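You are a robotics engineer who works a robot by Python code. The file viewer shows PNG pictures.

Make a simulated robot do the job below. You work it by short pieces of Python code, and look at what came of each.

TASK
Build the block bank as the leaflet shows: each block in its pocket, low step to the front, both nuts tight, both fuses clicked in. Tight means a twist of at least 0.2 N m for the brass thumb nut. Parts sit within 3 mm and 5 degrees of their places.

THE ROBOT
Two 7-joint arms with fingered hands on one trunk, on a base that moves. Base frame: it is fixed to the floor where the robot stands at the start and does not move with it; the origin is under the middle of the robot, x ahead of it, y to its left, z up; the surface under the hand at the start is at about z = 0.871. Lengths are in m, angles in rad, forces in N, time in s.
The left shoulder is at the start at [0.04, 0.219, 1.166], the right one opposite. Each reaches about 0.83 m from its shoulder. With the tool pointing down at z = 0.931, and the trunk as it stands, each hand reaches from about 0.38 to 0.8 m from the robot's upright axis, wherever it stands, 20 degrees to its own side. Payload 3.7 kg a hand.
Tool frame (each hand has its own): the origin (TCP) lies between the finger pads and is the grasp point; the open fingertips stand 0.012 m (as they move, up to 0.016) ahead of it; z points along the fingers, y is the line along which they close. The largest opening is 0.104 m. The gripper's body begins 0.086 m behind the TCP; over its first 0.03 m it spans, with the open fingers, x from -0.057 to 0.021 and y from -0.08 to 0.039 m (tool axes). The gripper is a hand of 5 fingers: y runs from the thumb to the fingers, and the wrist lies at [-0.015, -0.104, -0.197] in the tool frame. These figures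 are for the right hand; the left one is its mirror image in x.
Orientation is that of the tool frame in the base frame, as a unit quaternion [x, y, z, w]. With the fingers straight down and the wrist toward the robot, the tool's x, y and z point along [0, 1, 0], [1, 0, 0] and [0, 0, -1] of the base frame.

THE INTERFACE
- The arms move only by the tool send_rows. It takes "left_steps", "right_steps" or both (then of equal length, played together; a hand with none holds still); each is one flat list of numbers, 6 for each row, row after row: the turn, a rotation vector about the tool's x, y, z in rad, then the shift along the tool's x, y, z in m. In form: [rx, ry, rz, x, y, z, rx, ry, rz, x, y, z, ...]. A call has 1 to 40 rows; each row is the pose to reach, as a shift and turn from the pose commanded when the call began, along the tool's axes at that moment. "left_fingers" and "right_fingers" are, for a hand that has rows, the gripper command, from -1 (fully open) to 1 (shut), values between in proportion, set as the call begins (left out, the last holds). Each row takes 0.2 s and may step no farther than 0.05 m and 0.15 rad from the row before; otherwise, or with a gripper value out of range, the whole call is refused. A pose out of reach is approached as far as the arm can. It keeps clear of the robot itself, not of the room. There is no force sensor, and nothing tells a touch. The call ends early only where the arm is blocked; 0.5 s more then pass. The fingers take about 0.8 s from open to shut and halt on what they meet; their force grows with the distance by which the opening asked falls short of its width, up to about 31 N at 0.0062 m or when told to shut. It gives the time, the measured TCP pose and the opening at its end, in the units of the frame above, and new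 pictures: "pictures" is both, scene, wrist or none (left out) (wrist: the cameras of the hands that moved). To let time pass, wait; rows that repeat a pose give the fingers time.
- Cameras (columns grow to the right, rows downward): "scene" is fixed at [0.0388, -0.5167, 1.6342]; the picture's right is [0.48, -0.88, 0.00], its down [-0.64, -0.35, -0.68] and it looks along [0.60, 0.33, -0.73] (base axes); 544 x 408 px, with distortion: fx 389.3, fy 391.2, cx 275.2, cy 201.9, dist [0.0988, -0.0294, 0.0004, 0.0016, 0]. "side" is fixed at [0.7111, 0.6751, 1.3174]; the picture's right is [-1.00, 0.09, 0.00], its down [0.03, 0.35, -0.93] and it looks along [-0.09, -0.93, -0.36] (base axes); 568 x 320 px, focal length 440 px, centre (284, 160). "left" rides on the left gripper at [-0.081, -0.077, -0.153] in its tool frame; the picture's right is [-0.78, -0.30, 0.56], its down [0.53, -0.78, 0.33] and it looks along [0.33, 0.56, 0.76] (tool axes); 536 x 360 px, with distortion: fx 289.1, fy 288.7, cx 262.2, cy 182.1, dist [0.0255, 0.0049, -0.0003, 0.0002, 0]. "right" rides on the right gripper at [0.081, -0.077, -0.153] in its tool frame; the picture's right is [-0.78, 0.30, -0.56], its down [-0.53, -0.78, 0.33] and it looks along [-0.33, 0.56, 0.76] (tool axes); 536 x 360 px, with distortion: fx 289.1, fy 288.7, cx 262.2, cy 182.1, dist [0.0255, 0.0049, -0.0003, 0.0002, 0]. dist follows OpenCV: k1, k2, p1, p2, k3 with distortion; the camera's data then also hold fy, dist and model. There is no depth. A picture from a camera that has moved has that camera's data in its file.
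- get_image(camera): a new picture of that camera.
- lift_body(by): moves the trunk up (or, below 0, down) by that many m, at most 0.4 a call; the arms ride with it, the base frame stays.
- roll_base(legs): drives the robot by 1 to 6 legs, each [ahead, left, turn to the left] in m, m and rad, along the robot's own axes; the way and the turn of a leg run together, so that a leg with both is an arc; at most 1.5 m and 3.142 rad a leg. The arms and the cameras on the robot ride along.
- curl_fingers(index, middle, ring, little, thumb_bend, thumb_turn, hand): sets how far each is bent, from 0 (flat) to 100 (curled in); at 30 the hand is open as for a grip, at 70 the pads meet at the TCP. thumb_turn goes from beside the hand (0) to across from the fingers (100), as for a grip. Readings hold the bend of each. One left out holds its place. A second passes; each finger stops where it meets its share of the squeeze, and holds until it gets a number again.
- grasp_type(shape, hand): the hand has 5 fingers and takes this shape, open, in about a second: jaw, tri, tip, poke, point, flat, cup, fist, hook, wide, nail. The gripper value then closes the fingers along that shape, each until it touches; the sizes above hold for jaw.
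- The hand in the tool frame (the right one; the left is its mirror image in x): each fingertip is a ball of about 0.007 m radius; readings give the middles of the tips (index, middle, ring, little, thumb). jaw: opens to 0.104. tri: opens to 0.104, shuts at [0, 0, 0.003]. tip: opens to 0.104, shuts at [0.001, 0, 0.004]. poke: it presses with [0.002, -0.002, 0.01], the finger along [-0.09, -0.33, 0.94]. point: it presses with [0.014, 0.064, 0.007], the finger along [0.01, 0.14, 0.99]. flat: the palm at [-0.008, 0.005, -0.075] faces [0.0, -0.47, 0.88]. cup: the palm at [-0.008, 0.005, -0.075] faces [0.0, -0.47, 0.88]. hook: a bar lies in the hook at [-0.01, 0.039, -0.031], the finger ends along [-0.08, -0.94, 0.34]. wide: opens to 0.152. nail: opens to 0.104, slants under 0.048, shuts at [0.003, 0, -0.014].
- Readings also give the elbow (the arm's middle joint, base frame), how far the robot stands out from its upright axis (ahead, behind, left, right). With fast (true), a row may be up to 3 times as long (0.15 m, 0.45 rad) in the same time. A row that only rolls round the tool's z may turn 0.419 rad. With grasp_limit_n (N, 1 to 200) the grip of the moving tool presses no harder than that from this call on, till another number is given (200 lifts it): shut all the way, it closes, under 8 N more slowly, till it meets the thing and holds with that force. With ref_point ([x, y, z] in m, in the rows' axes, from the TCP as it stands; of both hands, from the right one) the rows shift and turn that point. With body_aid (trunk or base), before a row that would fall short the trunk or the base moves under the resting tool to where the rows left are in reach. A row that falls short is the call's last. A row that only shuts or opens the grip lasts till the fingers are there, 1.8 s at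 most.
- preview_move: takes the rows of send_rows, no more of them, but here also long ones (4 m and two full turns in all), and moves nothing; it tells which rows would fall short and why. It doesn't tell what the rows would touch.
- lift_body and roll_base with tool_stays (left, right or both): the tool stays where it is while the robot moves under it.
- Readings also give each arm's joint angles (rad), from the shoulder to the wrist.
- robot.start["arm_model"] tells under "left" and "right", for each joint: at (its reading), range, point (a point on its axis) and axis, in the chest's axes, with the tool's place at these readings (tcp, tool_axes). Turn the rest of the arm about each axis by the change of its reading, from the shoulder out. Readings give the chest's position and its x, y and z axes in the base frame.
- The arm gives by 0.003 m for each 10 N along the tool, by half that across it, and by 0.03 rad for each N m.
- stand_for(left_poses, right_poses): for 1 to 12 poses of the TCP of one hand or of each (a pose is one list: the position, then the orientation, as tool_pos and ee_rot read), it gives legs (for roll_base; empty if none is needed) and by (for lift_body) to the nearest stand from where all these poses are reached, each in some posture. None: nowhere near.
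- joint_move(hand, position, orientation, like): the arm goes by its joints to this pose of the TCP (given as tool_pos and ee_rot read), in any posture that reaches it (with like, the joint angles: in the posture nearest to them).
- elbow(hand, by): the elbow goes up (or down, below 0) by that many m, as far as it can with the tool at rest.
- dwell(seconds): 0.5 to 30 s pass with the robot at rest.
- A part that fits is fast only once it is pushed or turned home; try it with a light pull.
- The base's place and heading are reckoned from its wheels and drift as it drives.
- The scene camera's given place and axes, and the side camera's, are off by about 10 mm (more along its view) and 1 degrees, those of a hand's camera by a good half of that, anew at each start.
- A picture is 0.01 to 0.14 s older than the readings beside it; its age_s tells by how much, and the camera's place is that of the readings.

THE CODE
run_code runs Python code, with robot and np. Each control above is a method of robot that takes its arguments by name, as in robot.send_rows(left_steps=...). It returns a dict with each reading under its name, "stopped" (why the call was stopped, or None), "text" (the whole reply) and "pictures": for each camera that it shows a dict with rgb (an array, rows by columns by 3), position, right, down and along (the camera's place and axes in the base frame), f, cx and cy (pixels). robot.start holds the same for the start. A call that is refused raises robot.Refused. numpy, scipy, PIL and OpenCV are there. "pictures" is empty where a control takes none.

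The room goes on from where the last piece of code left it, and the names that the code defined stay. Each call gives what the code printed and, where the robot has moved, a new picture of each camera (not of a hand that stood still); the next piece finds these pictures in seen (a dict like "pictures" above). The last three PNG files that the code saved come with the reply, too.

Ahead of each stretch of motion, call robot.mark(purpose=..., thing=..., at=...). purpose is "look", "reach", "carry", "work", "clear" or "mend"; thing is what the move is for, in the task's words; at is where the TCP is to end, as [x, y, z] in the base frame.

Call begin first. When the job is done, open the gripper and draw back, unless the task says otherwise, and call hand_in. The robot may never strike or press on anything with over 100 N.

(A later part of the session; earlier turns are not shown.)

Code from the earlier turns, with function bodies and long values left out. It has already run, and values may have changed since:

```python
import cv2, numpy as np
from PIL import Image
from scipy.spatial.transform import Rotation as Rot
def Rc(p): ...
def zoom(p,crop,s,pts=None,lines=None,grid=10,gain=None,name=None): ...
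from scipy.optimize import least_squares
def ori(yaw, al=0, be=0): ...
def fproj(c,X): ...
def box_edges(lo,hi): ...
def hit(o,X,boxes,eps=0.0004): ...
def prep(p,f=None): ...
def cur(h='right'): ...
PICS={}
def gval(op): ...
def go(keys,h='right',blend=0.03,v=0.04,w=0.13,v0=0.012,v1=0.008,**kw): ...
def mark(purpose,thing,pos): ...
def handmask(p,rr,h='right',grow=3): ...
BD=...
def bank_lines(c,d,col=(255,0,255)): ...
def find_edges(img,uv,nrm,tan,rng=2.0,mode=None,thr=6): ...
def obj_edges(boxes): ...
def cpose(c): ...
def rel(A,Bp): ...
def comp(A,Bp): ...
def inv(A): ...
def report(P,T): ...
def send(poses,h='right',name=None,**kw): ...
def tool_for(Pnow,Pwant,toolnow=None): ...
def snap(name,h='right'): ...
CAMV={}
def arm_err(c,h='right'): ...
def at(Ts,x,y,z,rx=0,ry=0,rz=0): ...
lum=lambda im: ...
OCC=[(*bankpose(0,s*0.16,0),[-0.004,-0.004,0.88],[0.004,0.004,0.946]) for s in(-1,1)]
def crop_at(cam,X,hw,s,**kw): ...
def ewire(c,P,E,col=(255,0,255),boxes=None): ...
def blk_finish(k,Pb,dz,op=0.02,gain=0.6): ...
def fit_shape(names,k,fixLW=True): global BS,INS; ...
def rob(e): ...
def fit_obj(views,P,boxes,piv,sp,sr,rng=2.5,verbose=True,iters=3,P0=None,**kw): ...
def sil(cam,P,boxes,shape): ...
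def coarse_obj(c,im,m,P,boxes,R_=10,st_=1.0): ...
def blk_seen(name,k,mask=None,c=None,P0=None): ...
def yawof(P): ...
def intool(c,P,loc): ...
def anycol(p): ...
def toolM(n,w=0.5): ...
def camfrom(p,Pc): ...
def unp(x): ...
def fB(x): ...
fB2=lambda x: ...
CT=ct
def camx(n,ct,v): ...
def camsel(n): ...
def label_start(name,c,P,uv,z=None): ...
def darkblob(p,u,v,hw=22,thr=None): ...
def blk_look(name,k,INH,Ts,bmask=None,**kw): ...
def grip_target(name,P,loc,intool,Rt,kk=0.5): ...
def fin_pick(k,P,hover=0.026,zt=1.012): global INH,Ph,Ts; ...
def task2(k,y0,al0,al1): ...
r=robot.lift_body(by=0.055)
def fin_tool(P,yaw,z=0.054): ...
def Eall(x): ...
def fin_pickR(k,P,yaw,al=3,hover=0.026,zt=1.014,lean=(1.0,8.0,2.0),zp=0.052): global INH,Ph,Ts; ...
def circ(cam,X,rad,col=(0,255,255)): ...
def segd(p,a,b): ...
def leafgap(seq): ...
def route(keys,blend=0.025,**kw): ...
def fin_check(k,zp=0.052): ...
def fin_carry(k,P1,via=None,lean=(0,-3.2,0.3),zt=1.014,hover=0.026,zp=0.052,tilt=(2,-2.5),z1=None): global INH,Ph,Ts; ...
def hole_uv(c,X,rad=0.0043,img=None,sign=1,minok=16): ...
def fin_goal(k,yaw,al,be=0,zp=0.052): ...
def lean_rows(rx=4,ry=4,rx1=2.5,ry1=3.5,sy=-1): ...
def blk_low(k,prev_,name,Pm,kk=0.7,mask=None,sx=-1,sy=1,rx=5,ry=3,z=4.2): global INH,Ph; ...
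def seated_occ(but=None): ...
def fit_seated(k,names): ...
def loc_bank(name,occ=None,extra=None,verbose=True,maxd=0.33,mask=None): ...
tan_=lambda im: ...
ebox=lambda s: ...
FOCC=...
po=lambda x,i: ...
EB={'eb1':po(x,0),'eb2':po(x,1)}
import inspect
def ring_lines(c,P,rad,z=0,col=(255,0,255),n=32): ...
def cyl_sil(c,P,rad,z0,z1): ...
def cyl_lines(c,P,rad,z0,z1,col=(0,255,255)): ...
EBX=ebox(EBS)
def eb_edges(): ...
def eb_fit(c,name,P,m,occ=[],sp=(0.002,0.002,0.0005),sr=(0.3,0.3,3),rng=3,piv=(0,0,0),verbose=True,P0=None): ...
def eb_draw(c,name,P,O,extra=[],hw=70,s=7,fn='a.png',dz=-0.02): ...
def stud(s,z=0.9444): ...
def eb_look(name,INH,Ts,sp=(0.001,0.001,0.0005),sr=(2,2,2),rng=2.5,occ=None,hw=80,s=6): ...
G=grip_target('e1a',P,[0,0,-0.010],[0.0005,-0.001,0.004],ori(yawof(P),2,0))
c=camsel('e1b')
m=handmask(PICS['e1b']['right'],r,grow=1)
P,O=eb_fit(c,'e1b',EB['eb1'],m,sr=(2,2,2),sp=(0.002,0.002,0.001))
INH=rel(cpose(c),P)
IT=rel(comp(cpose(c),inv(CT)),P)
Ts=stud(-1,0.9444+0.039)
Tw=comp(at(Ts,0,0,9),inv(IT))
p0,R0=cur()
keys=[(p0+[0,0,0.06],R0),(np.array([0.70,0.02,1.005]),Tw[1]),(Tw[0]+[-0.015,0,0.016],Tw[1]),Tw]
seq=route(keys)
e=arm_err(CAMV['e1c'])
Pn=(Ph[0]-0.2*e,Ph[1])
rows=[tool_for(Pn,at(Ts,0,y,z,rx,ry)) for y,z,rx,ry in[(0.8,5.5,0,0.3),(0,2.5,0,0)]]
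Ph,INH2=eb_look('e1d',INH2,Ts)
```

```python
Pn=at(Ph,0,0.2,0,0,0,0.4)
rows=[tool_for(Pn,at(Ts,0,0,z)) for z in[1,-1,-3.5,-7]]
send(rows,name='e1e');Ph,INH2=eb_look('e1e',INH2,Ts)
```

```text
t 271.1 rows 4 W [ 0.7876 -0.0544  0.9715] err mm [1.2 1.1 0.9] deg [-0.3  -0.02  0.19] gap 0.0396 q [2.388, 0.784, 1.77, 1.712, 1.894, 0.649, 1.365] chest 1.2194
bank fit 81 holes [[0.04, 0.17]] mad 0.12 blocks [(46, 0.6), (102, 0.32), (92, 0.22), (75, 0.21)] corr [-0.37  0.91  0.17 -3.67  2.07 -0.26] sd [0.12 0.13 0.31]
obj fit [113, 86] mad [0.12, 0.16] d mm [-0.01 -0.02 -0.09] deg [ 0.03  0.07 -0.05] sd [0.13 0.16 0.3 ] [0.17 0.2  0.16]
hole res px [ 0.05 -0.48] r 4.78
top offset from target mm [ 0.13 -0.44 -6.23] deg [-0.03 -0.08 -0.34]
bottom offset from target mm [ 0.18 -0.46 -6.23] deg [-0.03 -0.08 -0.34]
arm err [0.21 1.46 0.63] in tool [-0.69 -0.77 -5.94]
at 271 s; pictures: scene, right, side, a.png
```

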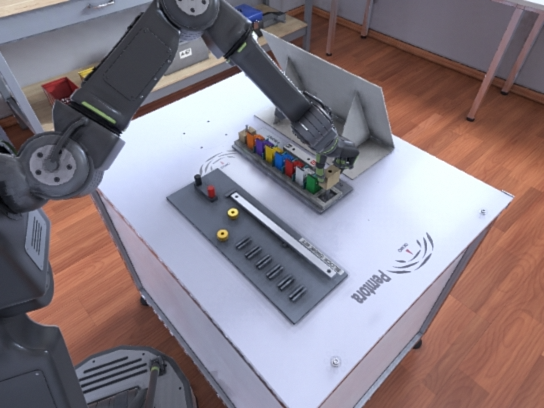

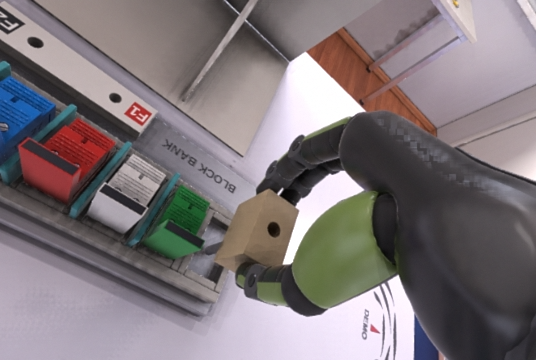

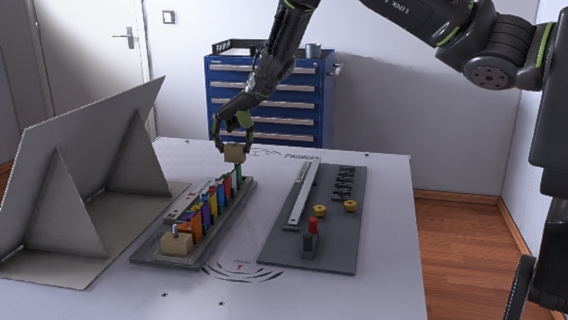

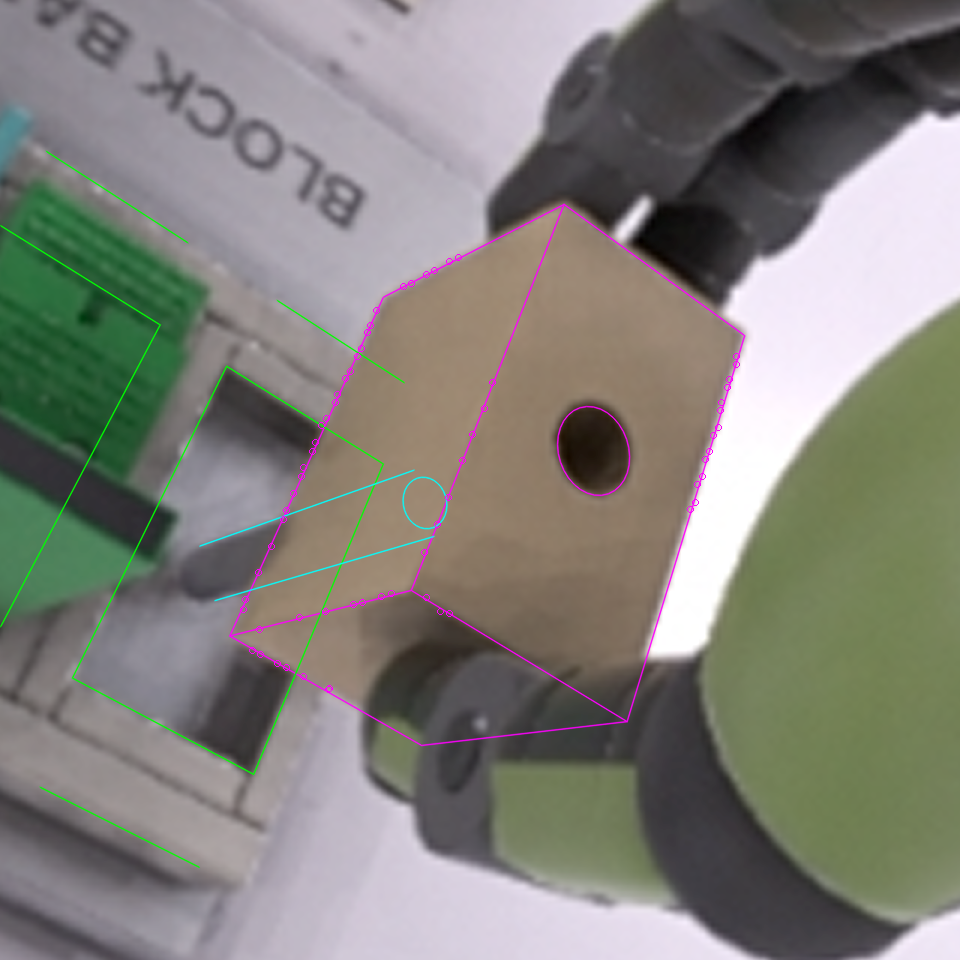

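```python
Pn=at(Ph,0,0.1,0,0,0,0.15)
rows=[tool_for(Pn,at(Ts,0,0,z)) for z in[-12,-22,-33,-42,-47,-50,-53.5]]
send(rows,name='e1f');Ph,INH2=eb_look('e1f',INH2,Ts)
```

```text
t 272.8 rows 7 W [ 0.7875 -0.055   0.9231] err mm [ 1.1  0.2 -0.2] deg [-0.2   0.09 -0.  ] gap 0.0398 q [2.334, 0.885, 1.885, 1.676, 2.04, 0.609, 1.206] chest 1.2197
bank fit 68 holes [[0.09, -0.18]] mad 0.25 blocks [(31, 0.25), (115, 0.7), (107, 0.4), (38, 0.16)] corr [  3.44   2.17  -5.39  -2.27 -13.84   0.76] sd [0.1  0.07 0.26]
obj fit [71, 25] mad [0.09, 0.15] d mm [ 0.27 -0.12  0.17] deg [-0.83  0.03  0.81] sd [0.38 0.28 0.43] [0.52 0.54 0.41]
hole res px [ 0.55 -0.25] r 5.21
top offset from target mm [  3.99   0.74 -59.46] deg [-0.7  -0.82  0.62]
bottom offset from target mm [  4.55   0.26 -59.45] deg [-0.7  -0.82  0.62]
arm err [ 4.01  2.27 -5.49] in tool [-0.69 -0.5  -6.11]
at 273 s; pictures: scene, right, side, a.png
```

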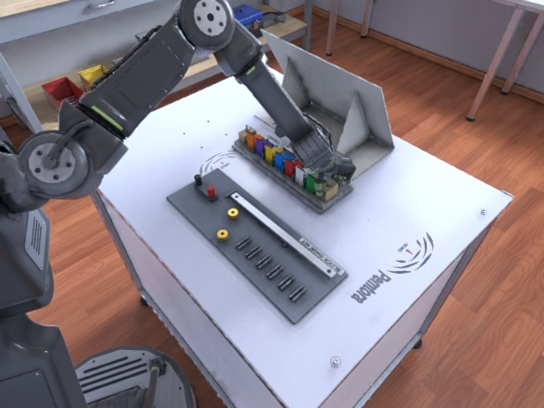

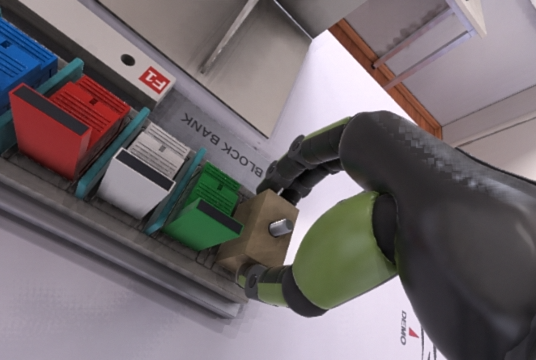

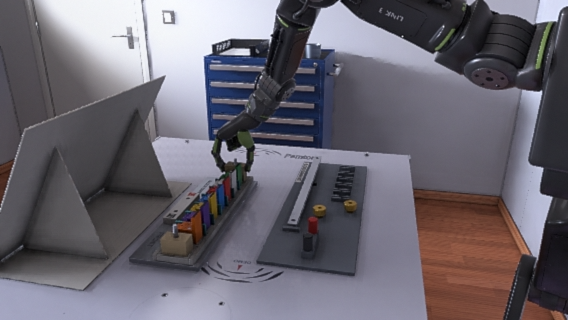

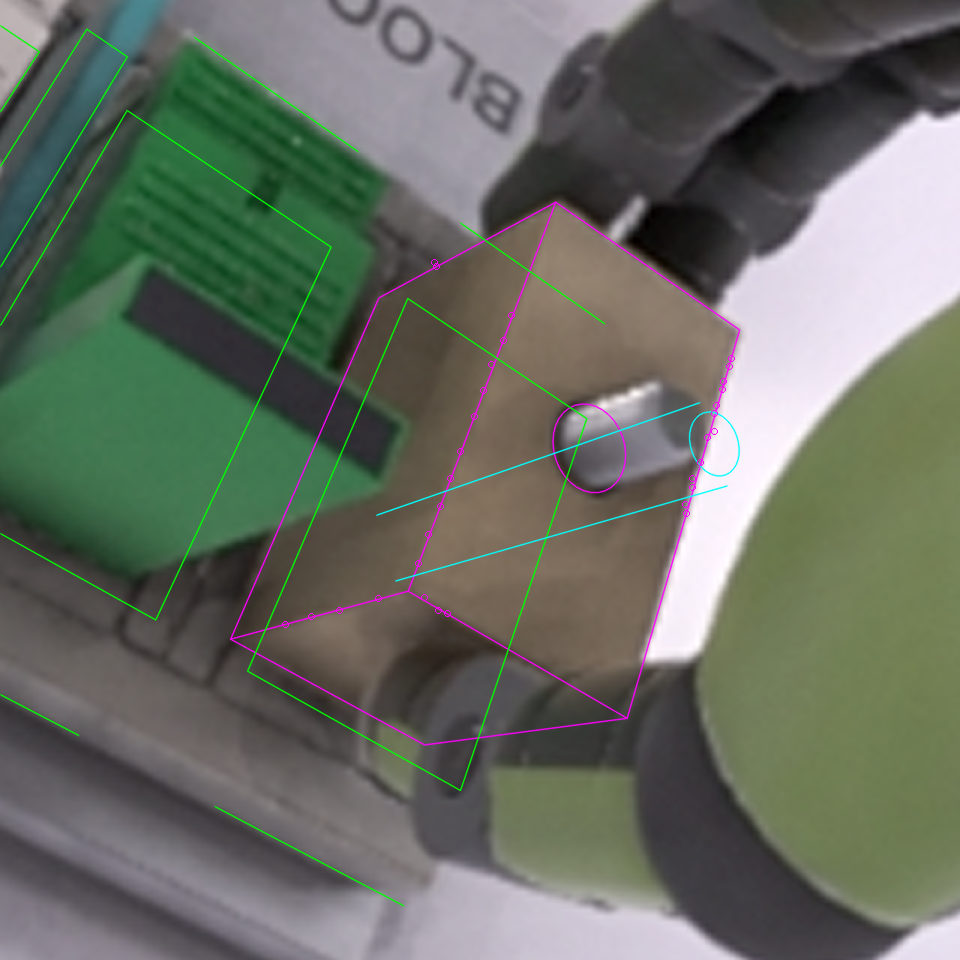

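```python
del CAMV['e1f']
p0,R0=cur()
send([(p0+[0,0,-0.0045],R0),(p0+[0,0,-0.0079],R0)],name='e1g')
p0,R0=cur();mark('clear','tan end block',p0+[0,0,0.055])
send([(p0,R0)],fing=gval(0.056),name='e1r')
c=camsel('e1r');m=handmask(PICS['e1r']['right'],r,grow=1)
P,O=eb_fit(c,'e1r',stud(-1,0.922),m,seated_occ()[:1]+seated_occ()[9:],sp=(0.002,0.002,0.001),sr=(1,1,1));report(P,stud(-1,0.922))
eb_draw(c,'e1r',P,O,bank_lines(c,BD,(0,255,0))+cyl_lines(c,stud(-1),0.004,-0.06,0)+ring_lines(c,stud(-1),0.003,col=(0,255,255)),hw=80,s=6)
OCC.append((*stud(-1,0.922),EBX[0][0]-0.001,EBX[0][1]+0.001))
```

```text
t 274.1 rows 2 W [ 0.7861 -0.0548  0.9175] err mm [-0.2  0.3  2.1] deg [-0.18 -0.07 -0.09] gap 0.0398 q [2.323, 0.899, 1.899, 1.672, 2.063, 0.611, 1.183] chest 1.2198
t 275.4 rows 1 W [ 0.7851 -0.0544  0.9168] err mm [-1.2  0.7  1.4] deg [-0.36  0.06 -0.  ] gap 0.0558 q [2.321, 0.899, 1.899, 1.672, 2.063, 0.611, 1.182] chest 1.2197
obj fit [80, 18] mad [0.09, 0.1] d mm [ 0.41 -0.89 -0.7 ] deg [ 0.72  0.76 -0.03] sd [0.35 0.32 0.61] [0.37 0.47 0.27]
hole res px [ 0.26 -0.55] r 5.05
offset from target mm [ 0.41 -0.89 -0.7 ] deg [ 0.72  0.76 -0.03]
at 275 s; pictures: scene, right, side, a.png
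```

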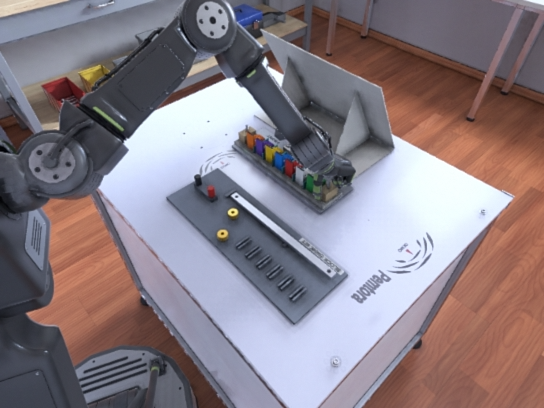

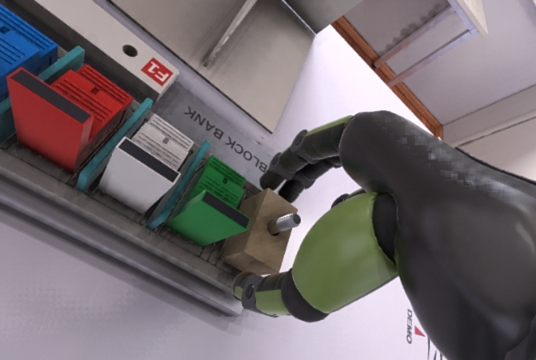

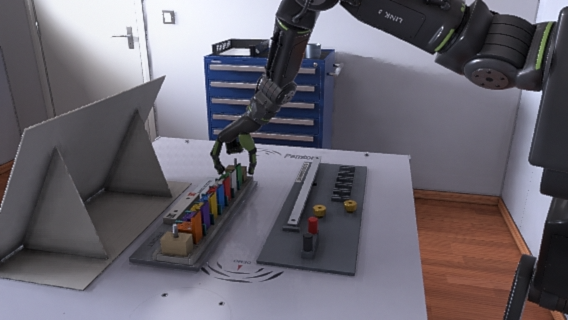

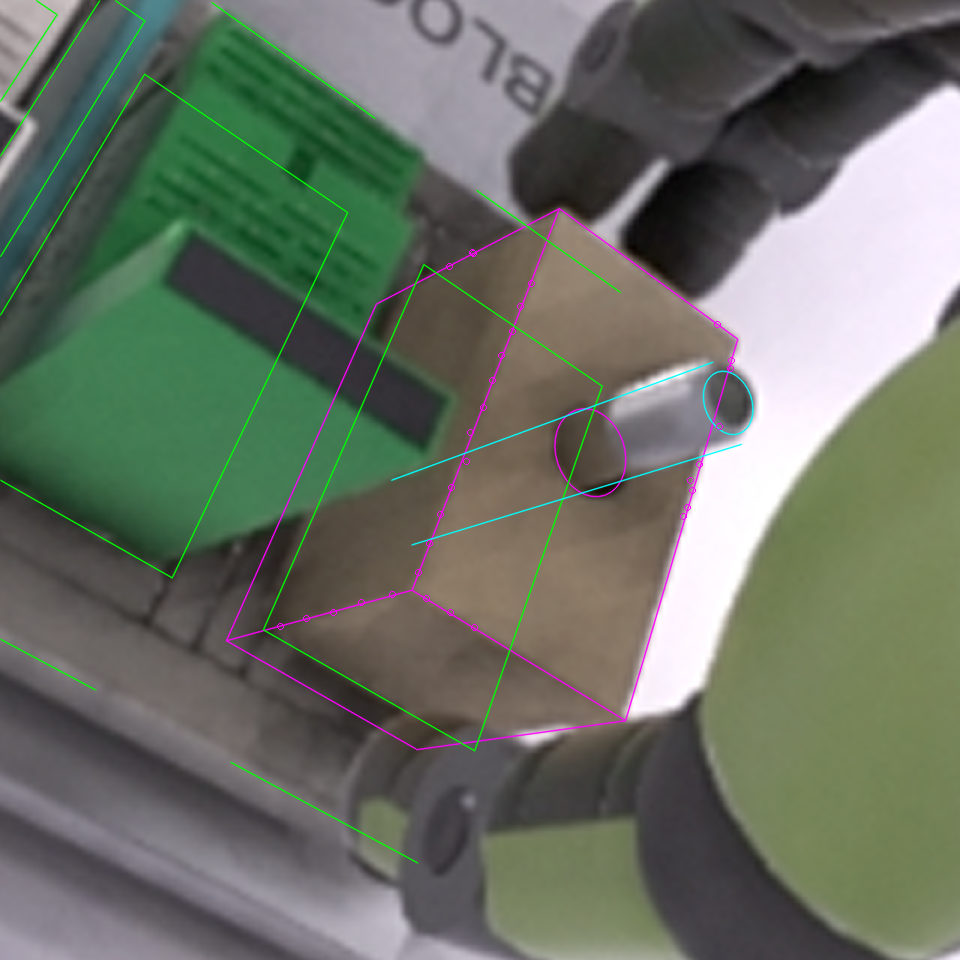

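```python
Xs=np.array([[0.615,0.109,0.889],[0.6135,-0.05,0.8955],[0.612,-0.21,0.902]])
for n in PICS:
    if 'right' not in PICS[n] or 'cmd' not in PICS[n]:continue
    try:c=CAMV[n] if n in CAMV else camsel(n)
    except Exception as e:continue
    uv=fproj(c,Xs);d=(Xs-c['position'])@c['along'];ok=(d>0.05)&(uv[:,0]>0)&(uv[:,0]<536)&(uv[:,1]>0)&(uv[:,1]<360)
    if ok.any():print(n,n in CAMV,[(int(u[0]),int(u[1]),round(dd,2)) if o else None for u,dd,o in zip(uv,d,ok)])
```

```text
d1h False [(334, 176, np.float64(0.32)), (308, 332, np.float64(0.22)), None]
d1g0 False [(355, 166, np.float64(0.29)), (335, 334, np.float64(0.2)), None]
d1g1 False [(355, 166, np.float64(0.29)), (335, 334, np.float64(0.2)), None]
d2g0 False [(359, 141, np.float64(0.32)), (343, 282, np.float64(0.22)), None]
d2g1 False [(358, 141, np.float64(0.31)), (343, 282, np.float64(0.22)), None]
d3g0 False [(360, 119, np.float64(0.33)), (346, 241, np.float64(0.24)), None]
d3g1 False [(361, 119, np.float64(0.33)), (347, 241, np.float64(0.24)), None]
d4g0 False [(365, 101, np.float64(0.36)), (354, 205, np.float64(0.26)), None]
d4g1 False [(365, 100, np.float64(0.36)), (353, 205, np.float64(0.26)), None]
d4a True [(19, 57, np.float64(0.17)), None, None]
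d4b True [(27, 52, np.float64(0.17)), None, None]
d5g0 False [(368, 83, np.float64(0.38)), (359, 174, np.float64(0.28)), None]
d5g1 False [(368, 83, np.float64(0.38)), (359, 174, np.float64(0.28)), None]
d5s True [(47, 37, np.float64(0.19)), None, None]
d5a True [(44, 33, np.float64(0.18)), None, None]
d5b True [(43, 28, np.float64(0.18)), None, None]
d6g0 False [(371, 68, np.float64(0.4)), (363, 149, np.float64(0.3)), (348, 305, np.float64(0.21))]
d6g1 False [(371, 68, np.float64(0.4)), (363, 149, np.float64(0.3)), (348, 305, np.float64(0.21))]
d6s True [(87, 12, np.float64(0.21)), None, None]
d6a True [(104, 7, np.float64(0.21)), None, None]
d6b True [(108, 4, np.float64(0.21)), None, None]
red0 True [None, None, (131, 10, np.float64(0.25))]
green3 True [(350, 171, np.float64(0.36)), (248, 91, np.float64(0.3)), None]
green4 True [(359, 177, np.float64(0.35)), (252, 94, np.float64(0.3)), None]
green5 True [(353, 179, np.float64(0.35)), (251, 93, np.float64(0.29)), None]
greend False [(356, 179, np.float64(0.34)), (254, 91, np.float64(0.29)), None]
greenr True [(357, 179, np.float64(0.34)), (254, 90, np.float64(0.29)), None]
yellow3 True [(239, 100, np.float64(0.31)), None, None]
yellow4 True [(251, 90, np.float64(0.29)), None, None]
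yellow5 True [(251, 93, np.float64(0.3)), None, None]
yellowd False [(257, 89, np.float64(0.29)), None, None]
yellowr True [(256, 88, np.float64(0.29)), None, None]
purple3 True [(213, 75, np.float64(0.3)), None, None]
purple4 True [(220, 67, np.float64(0.28)), None, None]
purple5 True [(222, 64, np.float64(0.28)), None, None]
purpled False [(223, 62, np.float64(0.28)), None, None]
purpler True [(223, 60, np.float64(0.28)), None, None]
orange3 True [(177, 29, np.float64(0.27)), None, None]
orange4 True [(190, 15, np.float64(0.25)), None, None]
orange5 True [(197, 11, np.float64(0.25)), None, None]
orange6 True [(197, 16, np.float64(0.25)), None, None]
orange7 True [(193, 24, np.float64(0.26)), None, None]
orange8 True [(196, 21, np.float64(0.25)), None, None]
oranged False [(198, 21, np.float64(0.25)), None, None]
oranger True [(198, 19, np.float64(0.25)), None, None]
now0 False [(198, 21, np.float64(0.25)), None, None]
e1a True [(294, 279, np.float64(0.25)), (414, 344, np.float64(0.3)), None]
e1b True [(324, 279, np.float64(0.23)), (451, 353, np.float64(0.27)), None]
at 275 s; pictures: none, as the robot has not moved
```

```python
def camn(n):
    c=CAMV[n] if n in CAMV else camsel(n);return dict(c,rgb=PICS[n]['right']['rgb'])
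zoom(camn('green4'),(100,0,420,220),4,grid=20,gain=0.7,name='a.png')
ims=[crop_at(camn(n),X,40,7,grid=10,gain=0.7) for n,X in[('d4a',Xs[0]),('d5s',Xs[0]),('orange4',Xs[0]),('red0',Xs[2])]]
Image.fromarray(np.vstack([np.hstack(ims[:2]),np.hstack(ims[2:4])])).save('b.png')
snap('bar0')
a=np.array(zoom(PICS['bar0']['scene'],(210,180,350,290),8,grid=10,gain=0.8));b=np.array(zoom(PICS['bar0']['side'],(260,140,400,240),8,grid=10,gain=0.8))
Image.fromarray(np.vstack([a,b])).save('c.png')
```

```text
at 275 s; pictures: a.png, b.png, c.png
```

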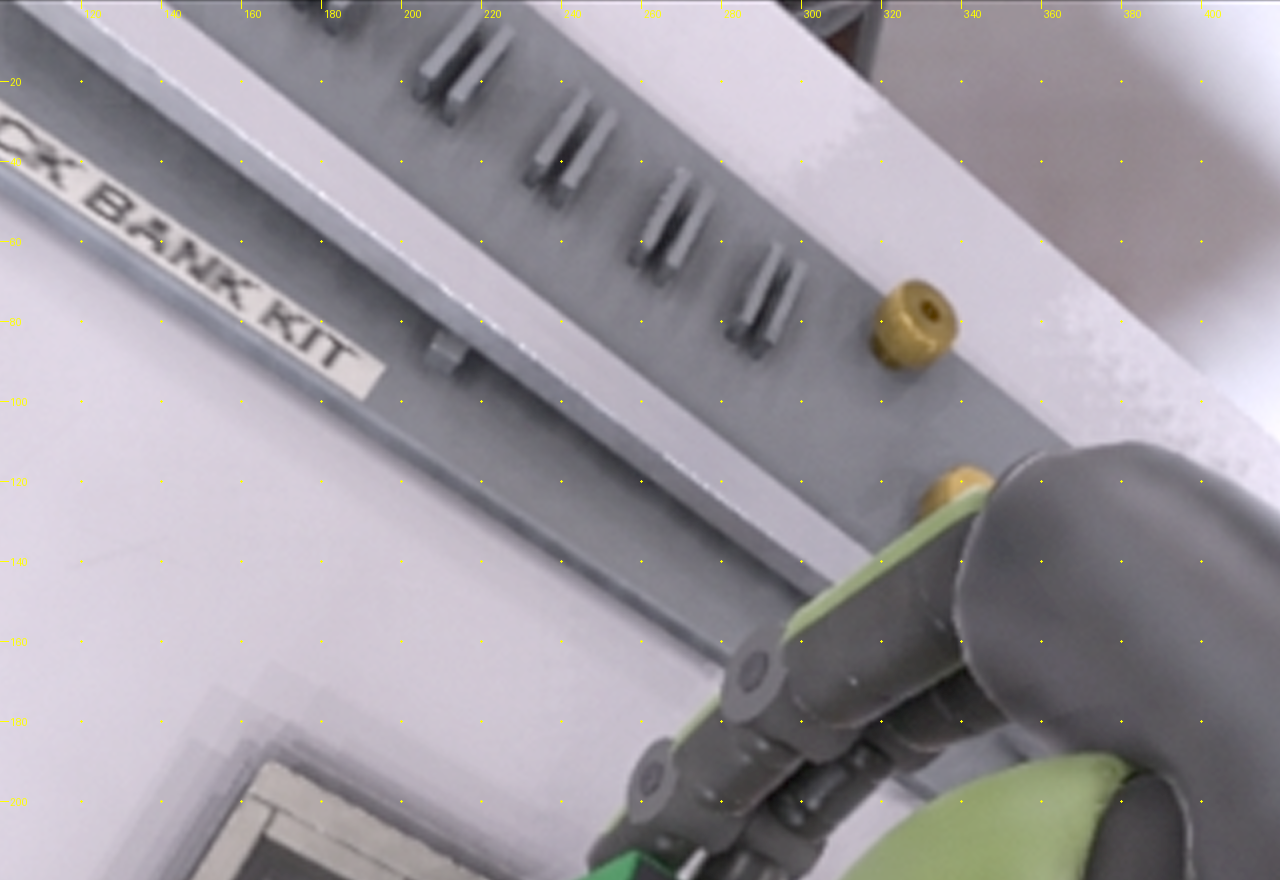

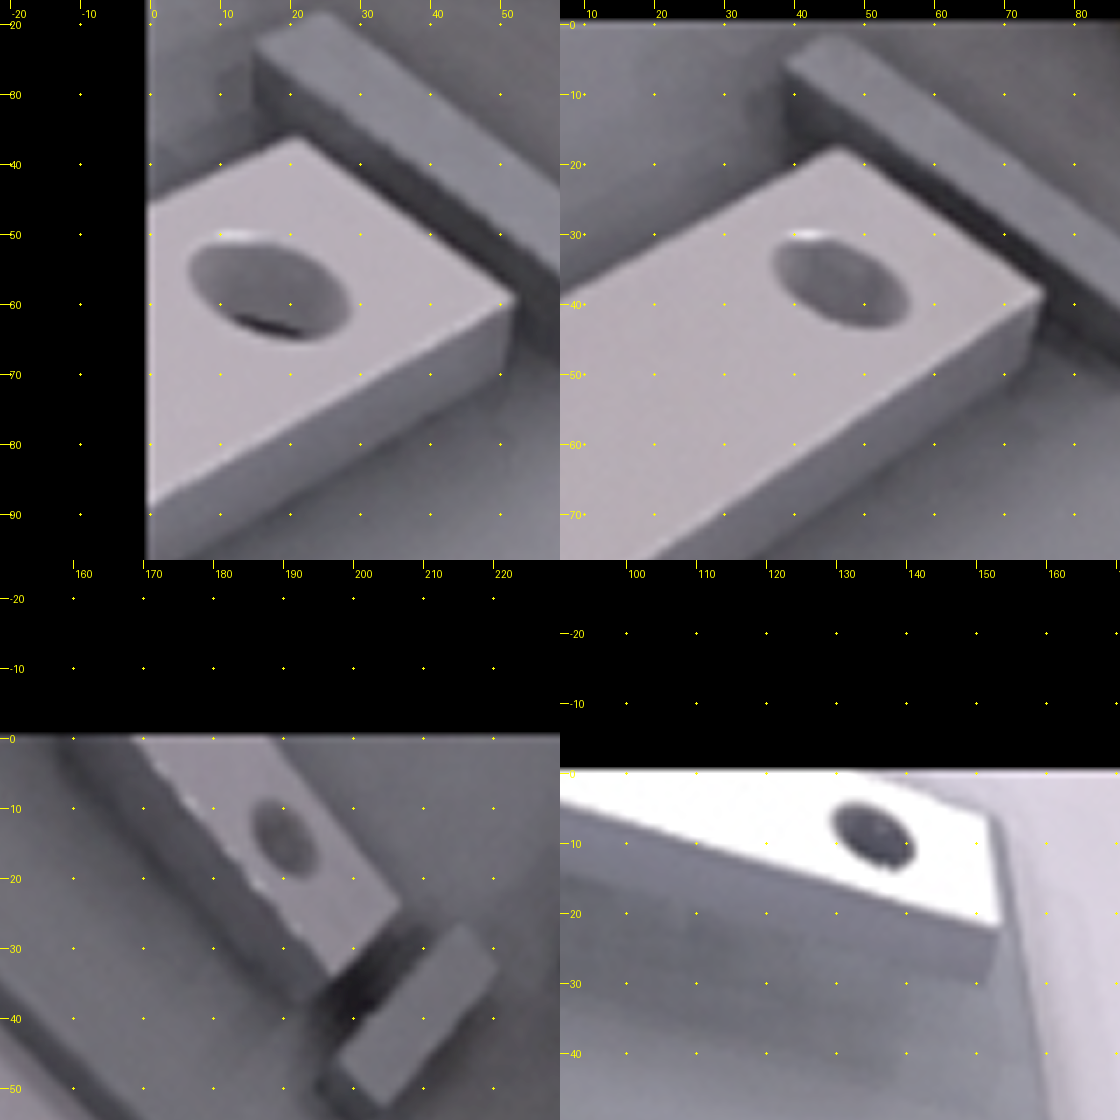

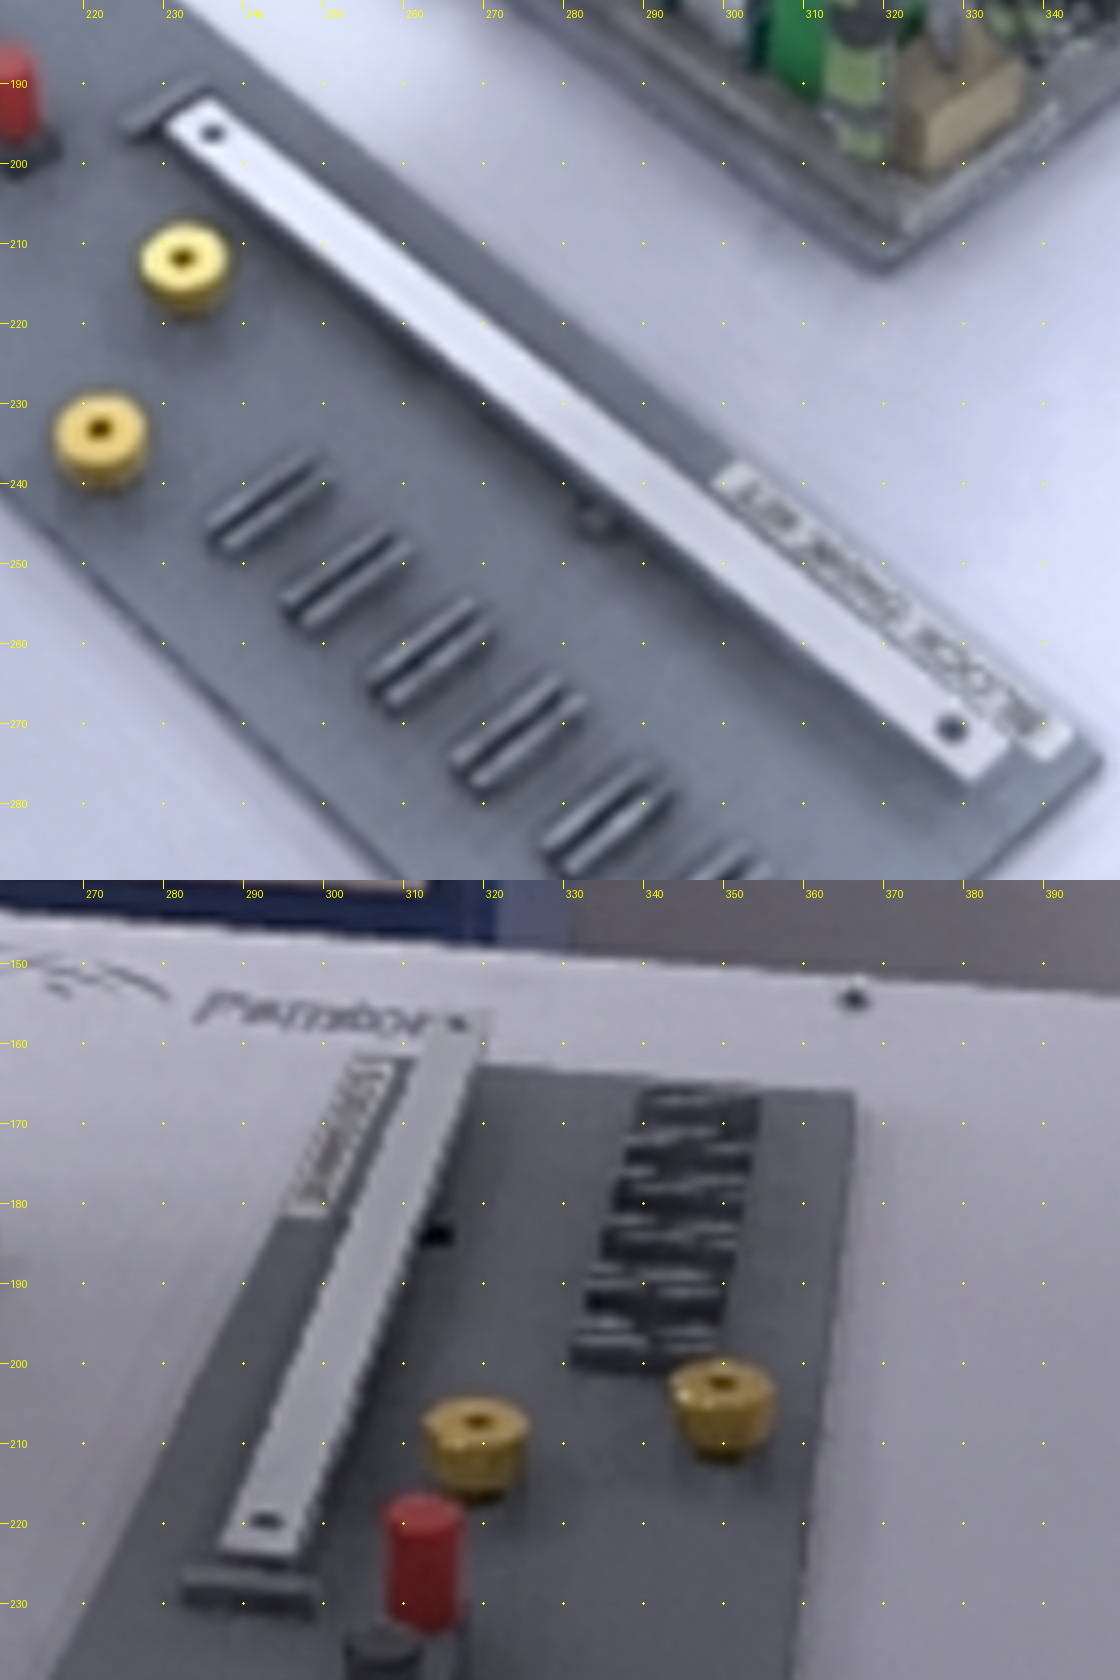

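```python
def barbox(s): return [(np.array([-s[0]/2,-s[1]/2,-s[2]]),np.array([s[0]/2,s[1]/2,0]))]   # origin top centre, y along the bar
BARS=np.array([0.020,0.344,0.010])
PB=(np.array([0.6137,-0.0512,0.8957]),Rot.from_euler('ZX',[-0.52,-2.2],degrees=True))
names=['green3','green4','greenr','yellow3','yellow4','purple3','purple4','orange3','orange4','red0','d5s','d4a','d6a']
ims=[]
for n,X in[('d4a',Xs[0]),('green4',Xs[1]+[0,-0.04,0]),('orange3',Xs[0]),('red0',Xs[2])]:
    c=camn(n);ims.append(crop_at(c,X,40,7,grid=0,gain=0.7,lines=ewire(c,PB,obj_edges(barbox(BARS)))+ring_lines(c,at(PB,0,160,0),0.0047)+ring_lines(c,at(PB,0,-160,0),0.0047)))
Image.fromarray(np.vstack([np.hstack(ims[:2]),np.hstack(ims[2:4])])).save('b.png')
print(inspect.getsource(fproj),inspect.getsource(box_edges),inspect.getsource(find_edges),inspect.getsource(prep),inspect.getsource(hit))
```

```text
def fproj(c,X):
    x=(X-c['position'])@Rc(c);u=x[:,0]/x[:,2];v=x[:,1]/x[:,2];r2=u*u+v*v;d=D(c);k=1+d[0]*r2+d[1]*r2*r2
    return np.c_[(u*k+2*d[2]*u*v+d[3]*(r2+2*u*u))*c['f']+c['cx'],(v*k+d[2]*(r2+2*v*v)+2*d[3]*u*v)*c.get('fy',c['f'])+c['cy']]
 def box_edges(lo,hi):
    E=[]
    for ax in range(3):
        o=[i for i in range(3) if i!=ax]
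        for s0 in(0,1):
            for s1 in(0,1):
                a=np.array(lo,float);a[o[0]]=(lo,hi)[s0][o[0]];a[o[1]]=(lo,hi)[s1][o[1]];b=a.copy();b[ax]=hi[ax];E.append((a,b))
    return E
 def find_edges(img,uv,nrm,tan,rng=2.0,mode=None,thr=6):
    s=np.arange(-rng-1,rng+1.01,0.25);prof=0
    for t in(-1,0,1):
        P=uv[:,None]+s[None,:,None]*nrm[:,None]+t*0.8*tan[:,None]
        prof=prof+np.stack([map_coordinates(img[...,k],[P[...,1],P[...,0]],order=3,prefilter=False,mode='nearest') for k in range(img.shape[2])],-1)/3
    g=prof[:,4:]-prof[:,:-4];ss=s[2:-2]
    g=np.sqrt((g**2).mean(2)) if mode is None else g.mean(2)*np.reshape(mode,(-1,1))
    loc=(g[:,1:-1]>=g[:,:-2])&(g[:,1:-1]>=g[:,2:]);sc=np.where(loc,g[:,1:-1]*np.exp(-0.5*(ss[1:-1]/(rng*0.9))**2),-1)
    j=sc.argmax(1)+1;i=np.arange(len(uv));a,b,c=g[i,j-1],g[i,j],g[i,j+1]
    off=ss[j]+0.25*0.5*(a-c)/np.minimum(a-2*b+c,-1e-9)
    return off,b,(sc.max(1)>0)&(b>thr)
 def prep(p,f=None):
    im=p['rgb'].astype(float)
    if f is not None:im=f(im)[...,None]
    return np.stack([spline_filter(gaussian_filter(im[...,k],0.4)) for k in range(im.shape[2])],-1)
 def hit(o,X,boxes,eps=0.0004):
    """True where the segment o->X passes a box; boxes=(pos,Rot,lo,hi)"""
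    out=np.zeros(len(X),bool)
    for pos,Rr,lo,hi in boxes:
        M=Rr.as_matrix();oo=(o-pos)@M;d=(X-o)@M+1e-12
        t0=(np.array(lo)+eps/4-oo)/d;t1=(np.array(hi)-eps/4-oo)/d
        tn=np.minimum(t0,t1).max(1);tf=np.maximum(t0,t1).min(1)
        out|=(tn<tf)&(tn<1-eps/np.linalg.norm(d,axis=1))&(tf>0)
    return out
at 275 s; pictures: b.png
```

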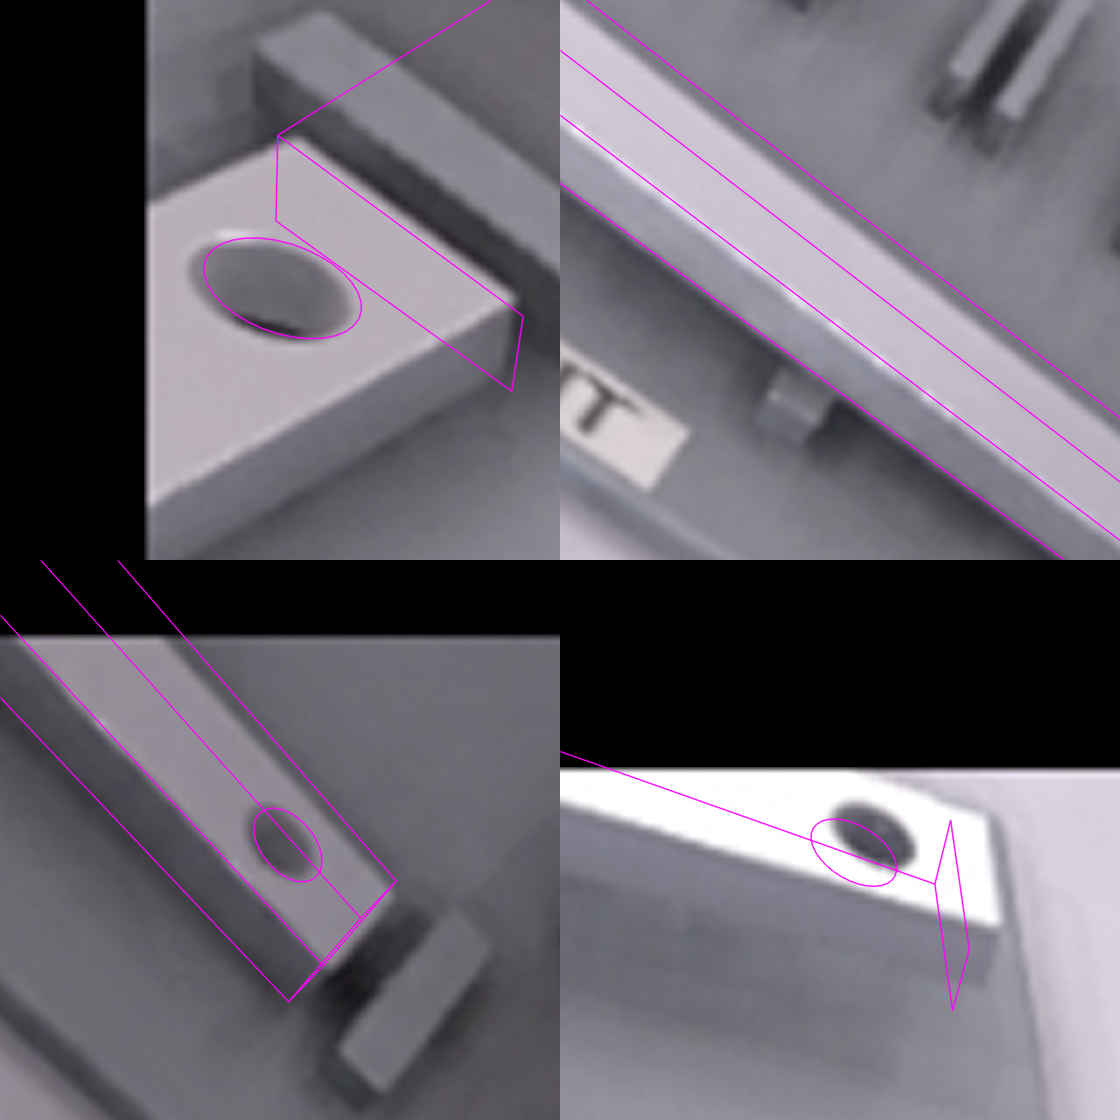

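```python
def seg_pts(a,b,step,endm=0.001):
    a,b=np.array(a,float),np.array(b,float);L=np.linalg.norm(b-a);n=max(1,int((L-2*endm)/step));t=(endm+(np.arange(n)+0.5)/n*(L-2*endm))/L
    return a+(b-a)*t[:,None],np.tile((b-a)/L,(n,1))
def ring_pts(cx,cy,z,rad,n=28):
    t=np.linspace(0,2*np.pi,n,endpoint=False);return np.c_[cx+rad*np.cos(t),cy+rad*np.sin(t),z+0*t],np.c_[-np.sin(t),np.cos(t),0*t]
def pts_obs(c,img,mask,X,T,vis,rng,thr=6):
    H,Wd=img.shape[:2];d=(X-c['position'])@c['along'];ok=(d>0.03)&vis
    xn=(X-c['position'])@Rc(c);ok&=np.hypot(xn[:,0],xn[:,1])<1.3*np.abs(xn[:,2])
    uv=fproj(c,X);ok&=(uv[:,0]>3)&(uv[:,0]<Wd-4)&(uv[:,1]>3)&(uv[:,1]<H-4)
    if mask is not None:ok[ok]=mask[uv[ok,1].astype(int),uv[ok,0].astype(int)]==0
    ids=np.nonzero(ok)[0]
    if len(ids)==0:return dict(ids=ids,q=np.zeros((0,2)),n=np.zeros((0,2)))
    uv=uv[ids];tan=fproj(c,X[ids]+T[ids]*1e-4)-uv;tan/=np.linalg.norm(tan,axis=1)[:,None];nrm=np.c_[-tan[:,1],tan[:,0]]
    off,g,o=find_edges(img,uv,nrm,tan,rng,thr=thr)
    return dict(ids=ids[o],q=(uv+nrm*off[:,None])[o],n=nrm[o])
def gfit(views,model,x0,sig,rngs=(3,2,1.3,1.2),thr=6,verbose=True,xs=None,sc=0.3):
    """views: (cam,img,mask,occ); model(x,i,cam)->(X,T,vis) world; sig prior sd"""
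    x0=np.array(x0,float);sig=np.array(sig,float);x=x0.copy() if xs is None else np.array(xs,float)
    for rg in rngs:
        O=[]
        for i,(c,img,m,occ) in enumerate(views):
            X,T,vis=model(x,i,c,True);vis=vis&~hit(c['position'],X,occ);O.append(pts_obs(c,img,m,X,T,vis,rg,thr))
        def res(x):return [((fproj(v[0],model(x,i,v[0],False)[0][o['ids']])-o['q'])*o['n']).sum(1) if len(o['ids']) else np.zeros(0) for i,(v,o) in enumerate(zip(views,O))]
        s=least_squares(lambda u:np.concatenate([rob(e/sc)*0.5 for e in res(x0+u*sig)]+[u]),(x-x0)/sig);x=x0+s.x*sig
    sd=np.sqrt(np.diag(np.linalg.inv(s.jac.T@s.jac)))*sig
    if verbose:print('gfit n',[len(o['ids']) for o in O],'mad',[round(float(np.median(np.abs(e))),2) if len(e) else None for e in res(x)])
    return x,sd,O
def pose6(P,x): return comp(P,(np.array(x[:3])/1000,Rot.from_rotvec(np.radians(x[3:6]))))
_UB=[seg_pts(a*[0.02,0.344,0.01],b*[0.02,0.344,0.01],0.003 if abs(b[1]-a[1])>0.5 else 0.0012,0.0015) for a,b in box_edges([-.5,-.5,-1],[.5,.5,0])]
UBX=np.vstack([u[0] for u in _UB])/[0.02,0.344,0.01];UBT=np.vstack([u[1] for u in _UB])
def bar_pts(P,s,rh,cam=None,hp=0.15976):
    R1,R2=ring_pts(0,hp,0,rh),ring_pts(0,-hp,0,rh);X=P[0]+P[1].apply(np.vstack([UBX*s,R1[0],R2[0]]));T=P[1].apply(np.vstack([UBT,R1[1],R2[1]]))
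    return X,T,(None if cam is None else ~hit(cam['position'],X,[(*P,*barbox(s)[0])]))
def bar_lines(c,P,s=None,col=(255,0,255)):
    s=BARS if s is None else s;out=[]
    for a,b in box_edges(*barbox(s)[0]):
        n=12 if abs(b[1]-a[1])>0.1 else 1;X=P[0]+P[1].apply(a+(b-a)*np.linspace(0,1,n+1)[:,None]);M=(X[1:]+X[:-1])/2;v=~hit(c['position'],M,[(*P,*barbox(s)[0])]);d=(X-c['position'])@c['along'];q=fproj(c,X)
        out+=[(q[i],q[i+1],col) for i in range(n) if v[i] and min(d[i],d[i+1])>0.04]
    for sg in(-1,1):
        if (at(P,0,sg*160,0)[0]-c['position'])@c['along']>0.04:out+=ring_lines(c,at(P,0,sg*159.76,0),BRH,col=col)
    return out
BRH=0.0046
names=['green3','green4','greenr','yellow3','yellow4','purple3','purple4','orange3','orange4','red0','d5s','d4a','d6a','e1a']
V=[(camn(n),prep(PICS[n]['right'],lum),handmask(PICS[n]['right'],PICS[n]['r'],grow=3),seated_occ()+FOCC+[(*EB['eb1'],*EBX[0])]) for n in names]
def model(x,i,c,vis):
    P=pose6(PB,x[:6]);P=(P[0]+x[10+3*i:13+3*i]/1000,P[1]);return bar_pts(P,x[6:9]/1000,x[9]/1000,c if vis else None)
x0=np.r_[np.zeros(6),18.5,345,9,4.6,np.zeros(3*len(V))];sig=np.r_[3,3,3,1,1,1,2,4,2,0.5,np.ones(3*len(V))*0.8]
x0[10+3*9:13+3*9]=[0,-2,2]
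x,sd,O=gfit(V,model,x0,sig,rngs=(4,3,2,1.3,1.2))
print(np.round(x[:10],2),np.round(sd[:10],2));print(np.round(x[10:].reshape(-1,3),1))
ims=[]
for n,X in[('d4a',Xs[0]),('green4',Xs[1]+[0,-0.04,0]),('orange3',Xs[0]),('red0',Xs[2])]:
    i=names.index(n);P=pose6(PB,x[:6]);P=(P[0]+x[10+3*i:13+3*i]/1000,P[1]);BRH=x[9]/1000
    c=camn(n);ims.append(crop_at(c,X,40,7,grid=0,gain=0.7,lines=bar_lines(c,P,x[6:9]/1000)))
Image.fromarray(np.vstack([np.hstack(ims[:2]),np.hstack(ims[2:4])])).save('b.png')
```

```text
gfit n [209, 205, 185, 179, 156, 152, 135, 78, 64, 71, 98, 72, 115, 114] mad [0.09, 0.1, 0.12, 0.07, 0.14, 0.1, 0.09, 0.08, 0.08, 0.18, 0.12, 0.13, 0.1, 0.07]
[  0.4   -0.09   0.12  -0.18   0.84   0.15  17.94 347.59   9.26   4.62] [0.34 0.29 0.39 0.06 0.24 0.05 0.07 0.15 0.07 0.04]
[[ 0.9 -0.  -0.5]
 [ 0.8 -0.  -0.1]
 [ 0.6  0.   0.1]
 [ 0.1 -0.2 -0.3]
 [-0.5  0.   0.2]
 [ 0.4 -0.3 -0.5]
 [-0.1 -0.2 -0. ]
 [ 0.1 -0.6 -0.3]
 [-0.  -0.1  0. ]
 [ 0.3 -1.8  1.7]
 [-0.3  0.1  0.2]
 [-0.4 -0.4  0.1]
 [-0.6  1.5  1.4]
 [-1.   0.  -0. ]]
at 275 s; pictures: b.png
```

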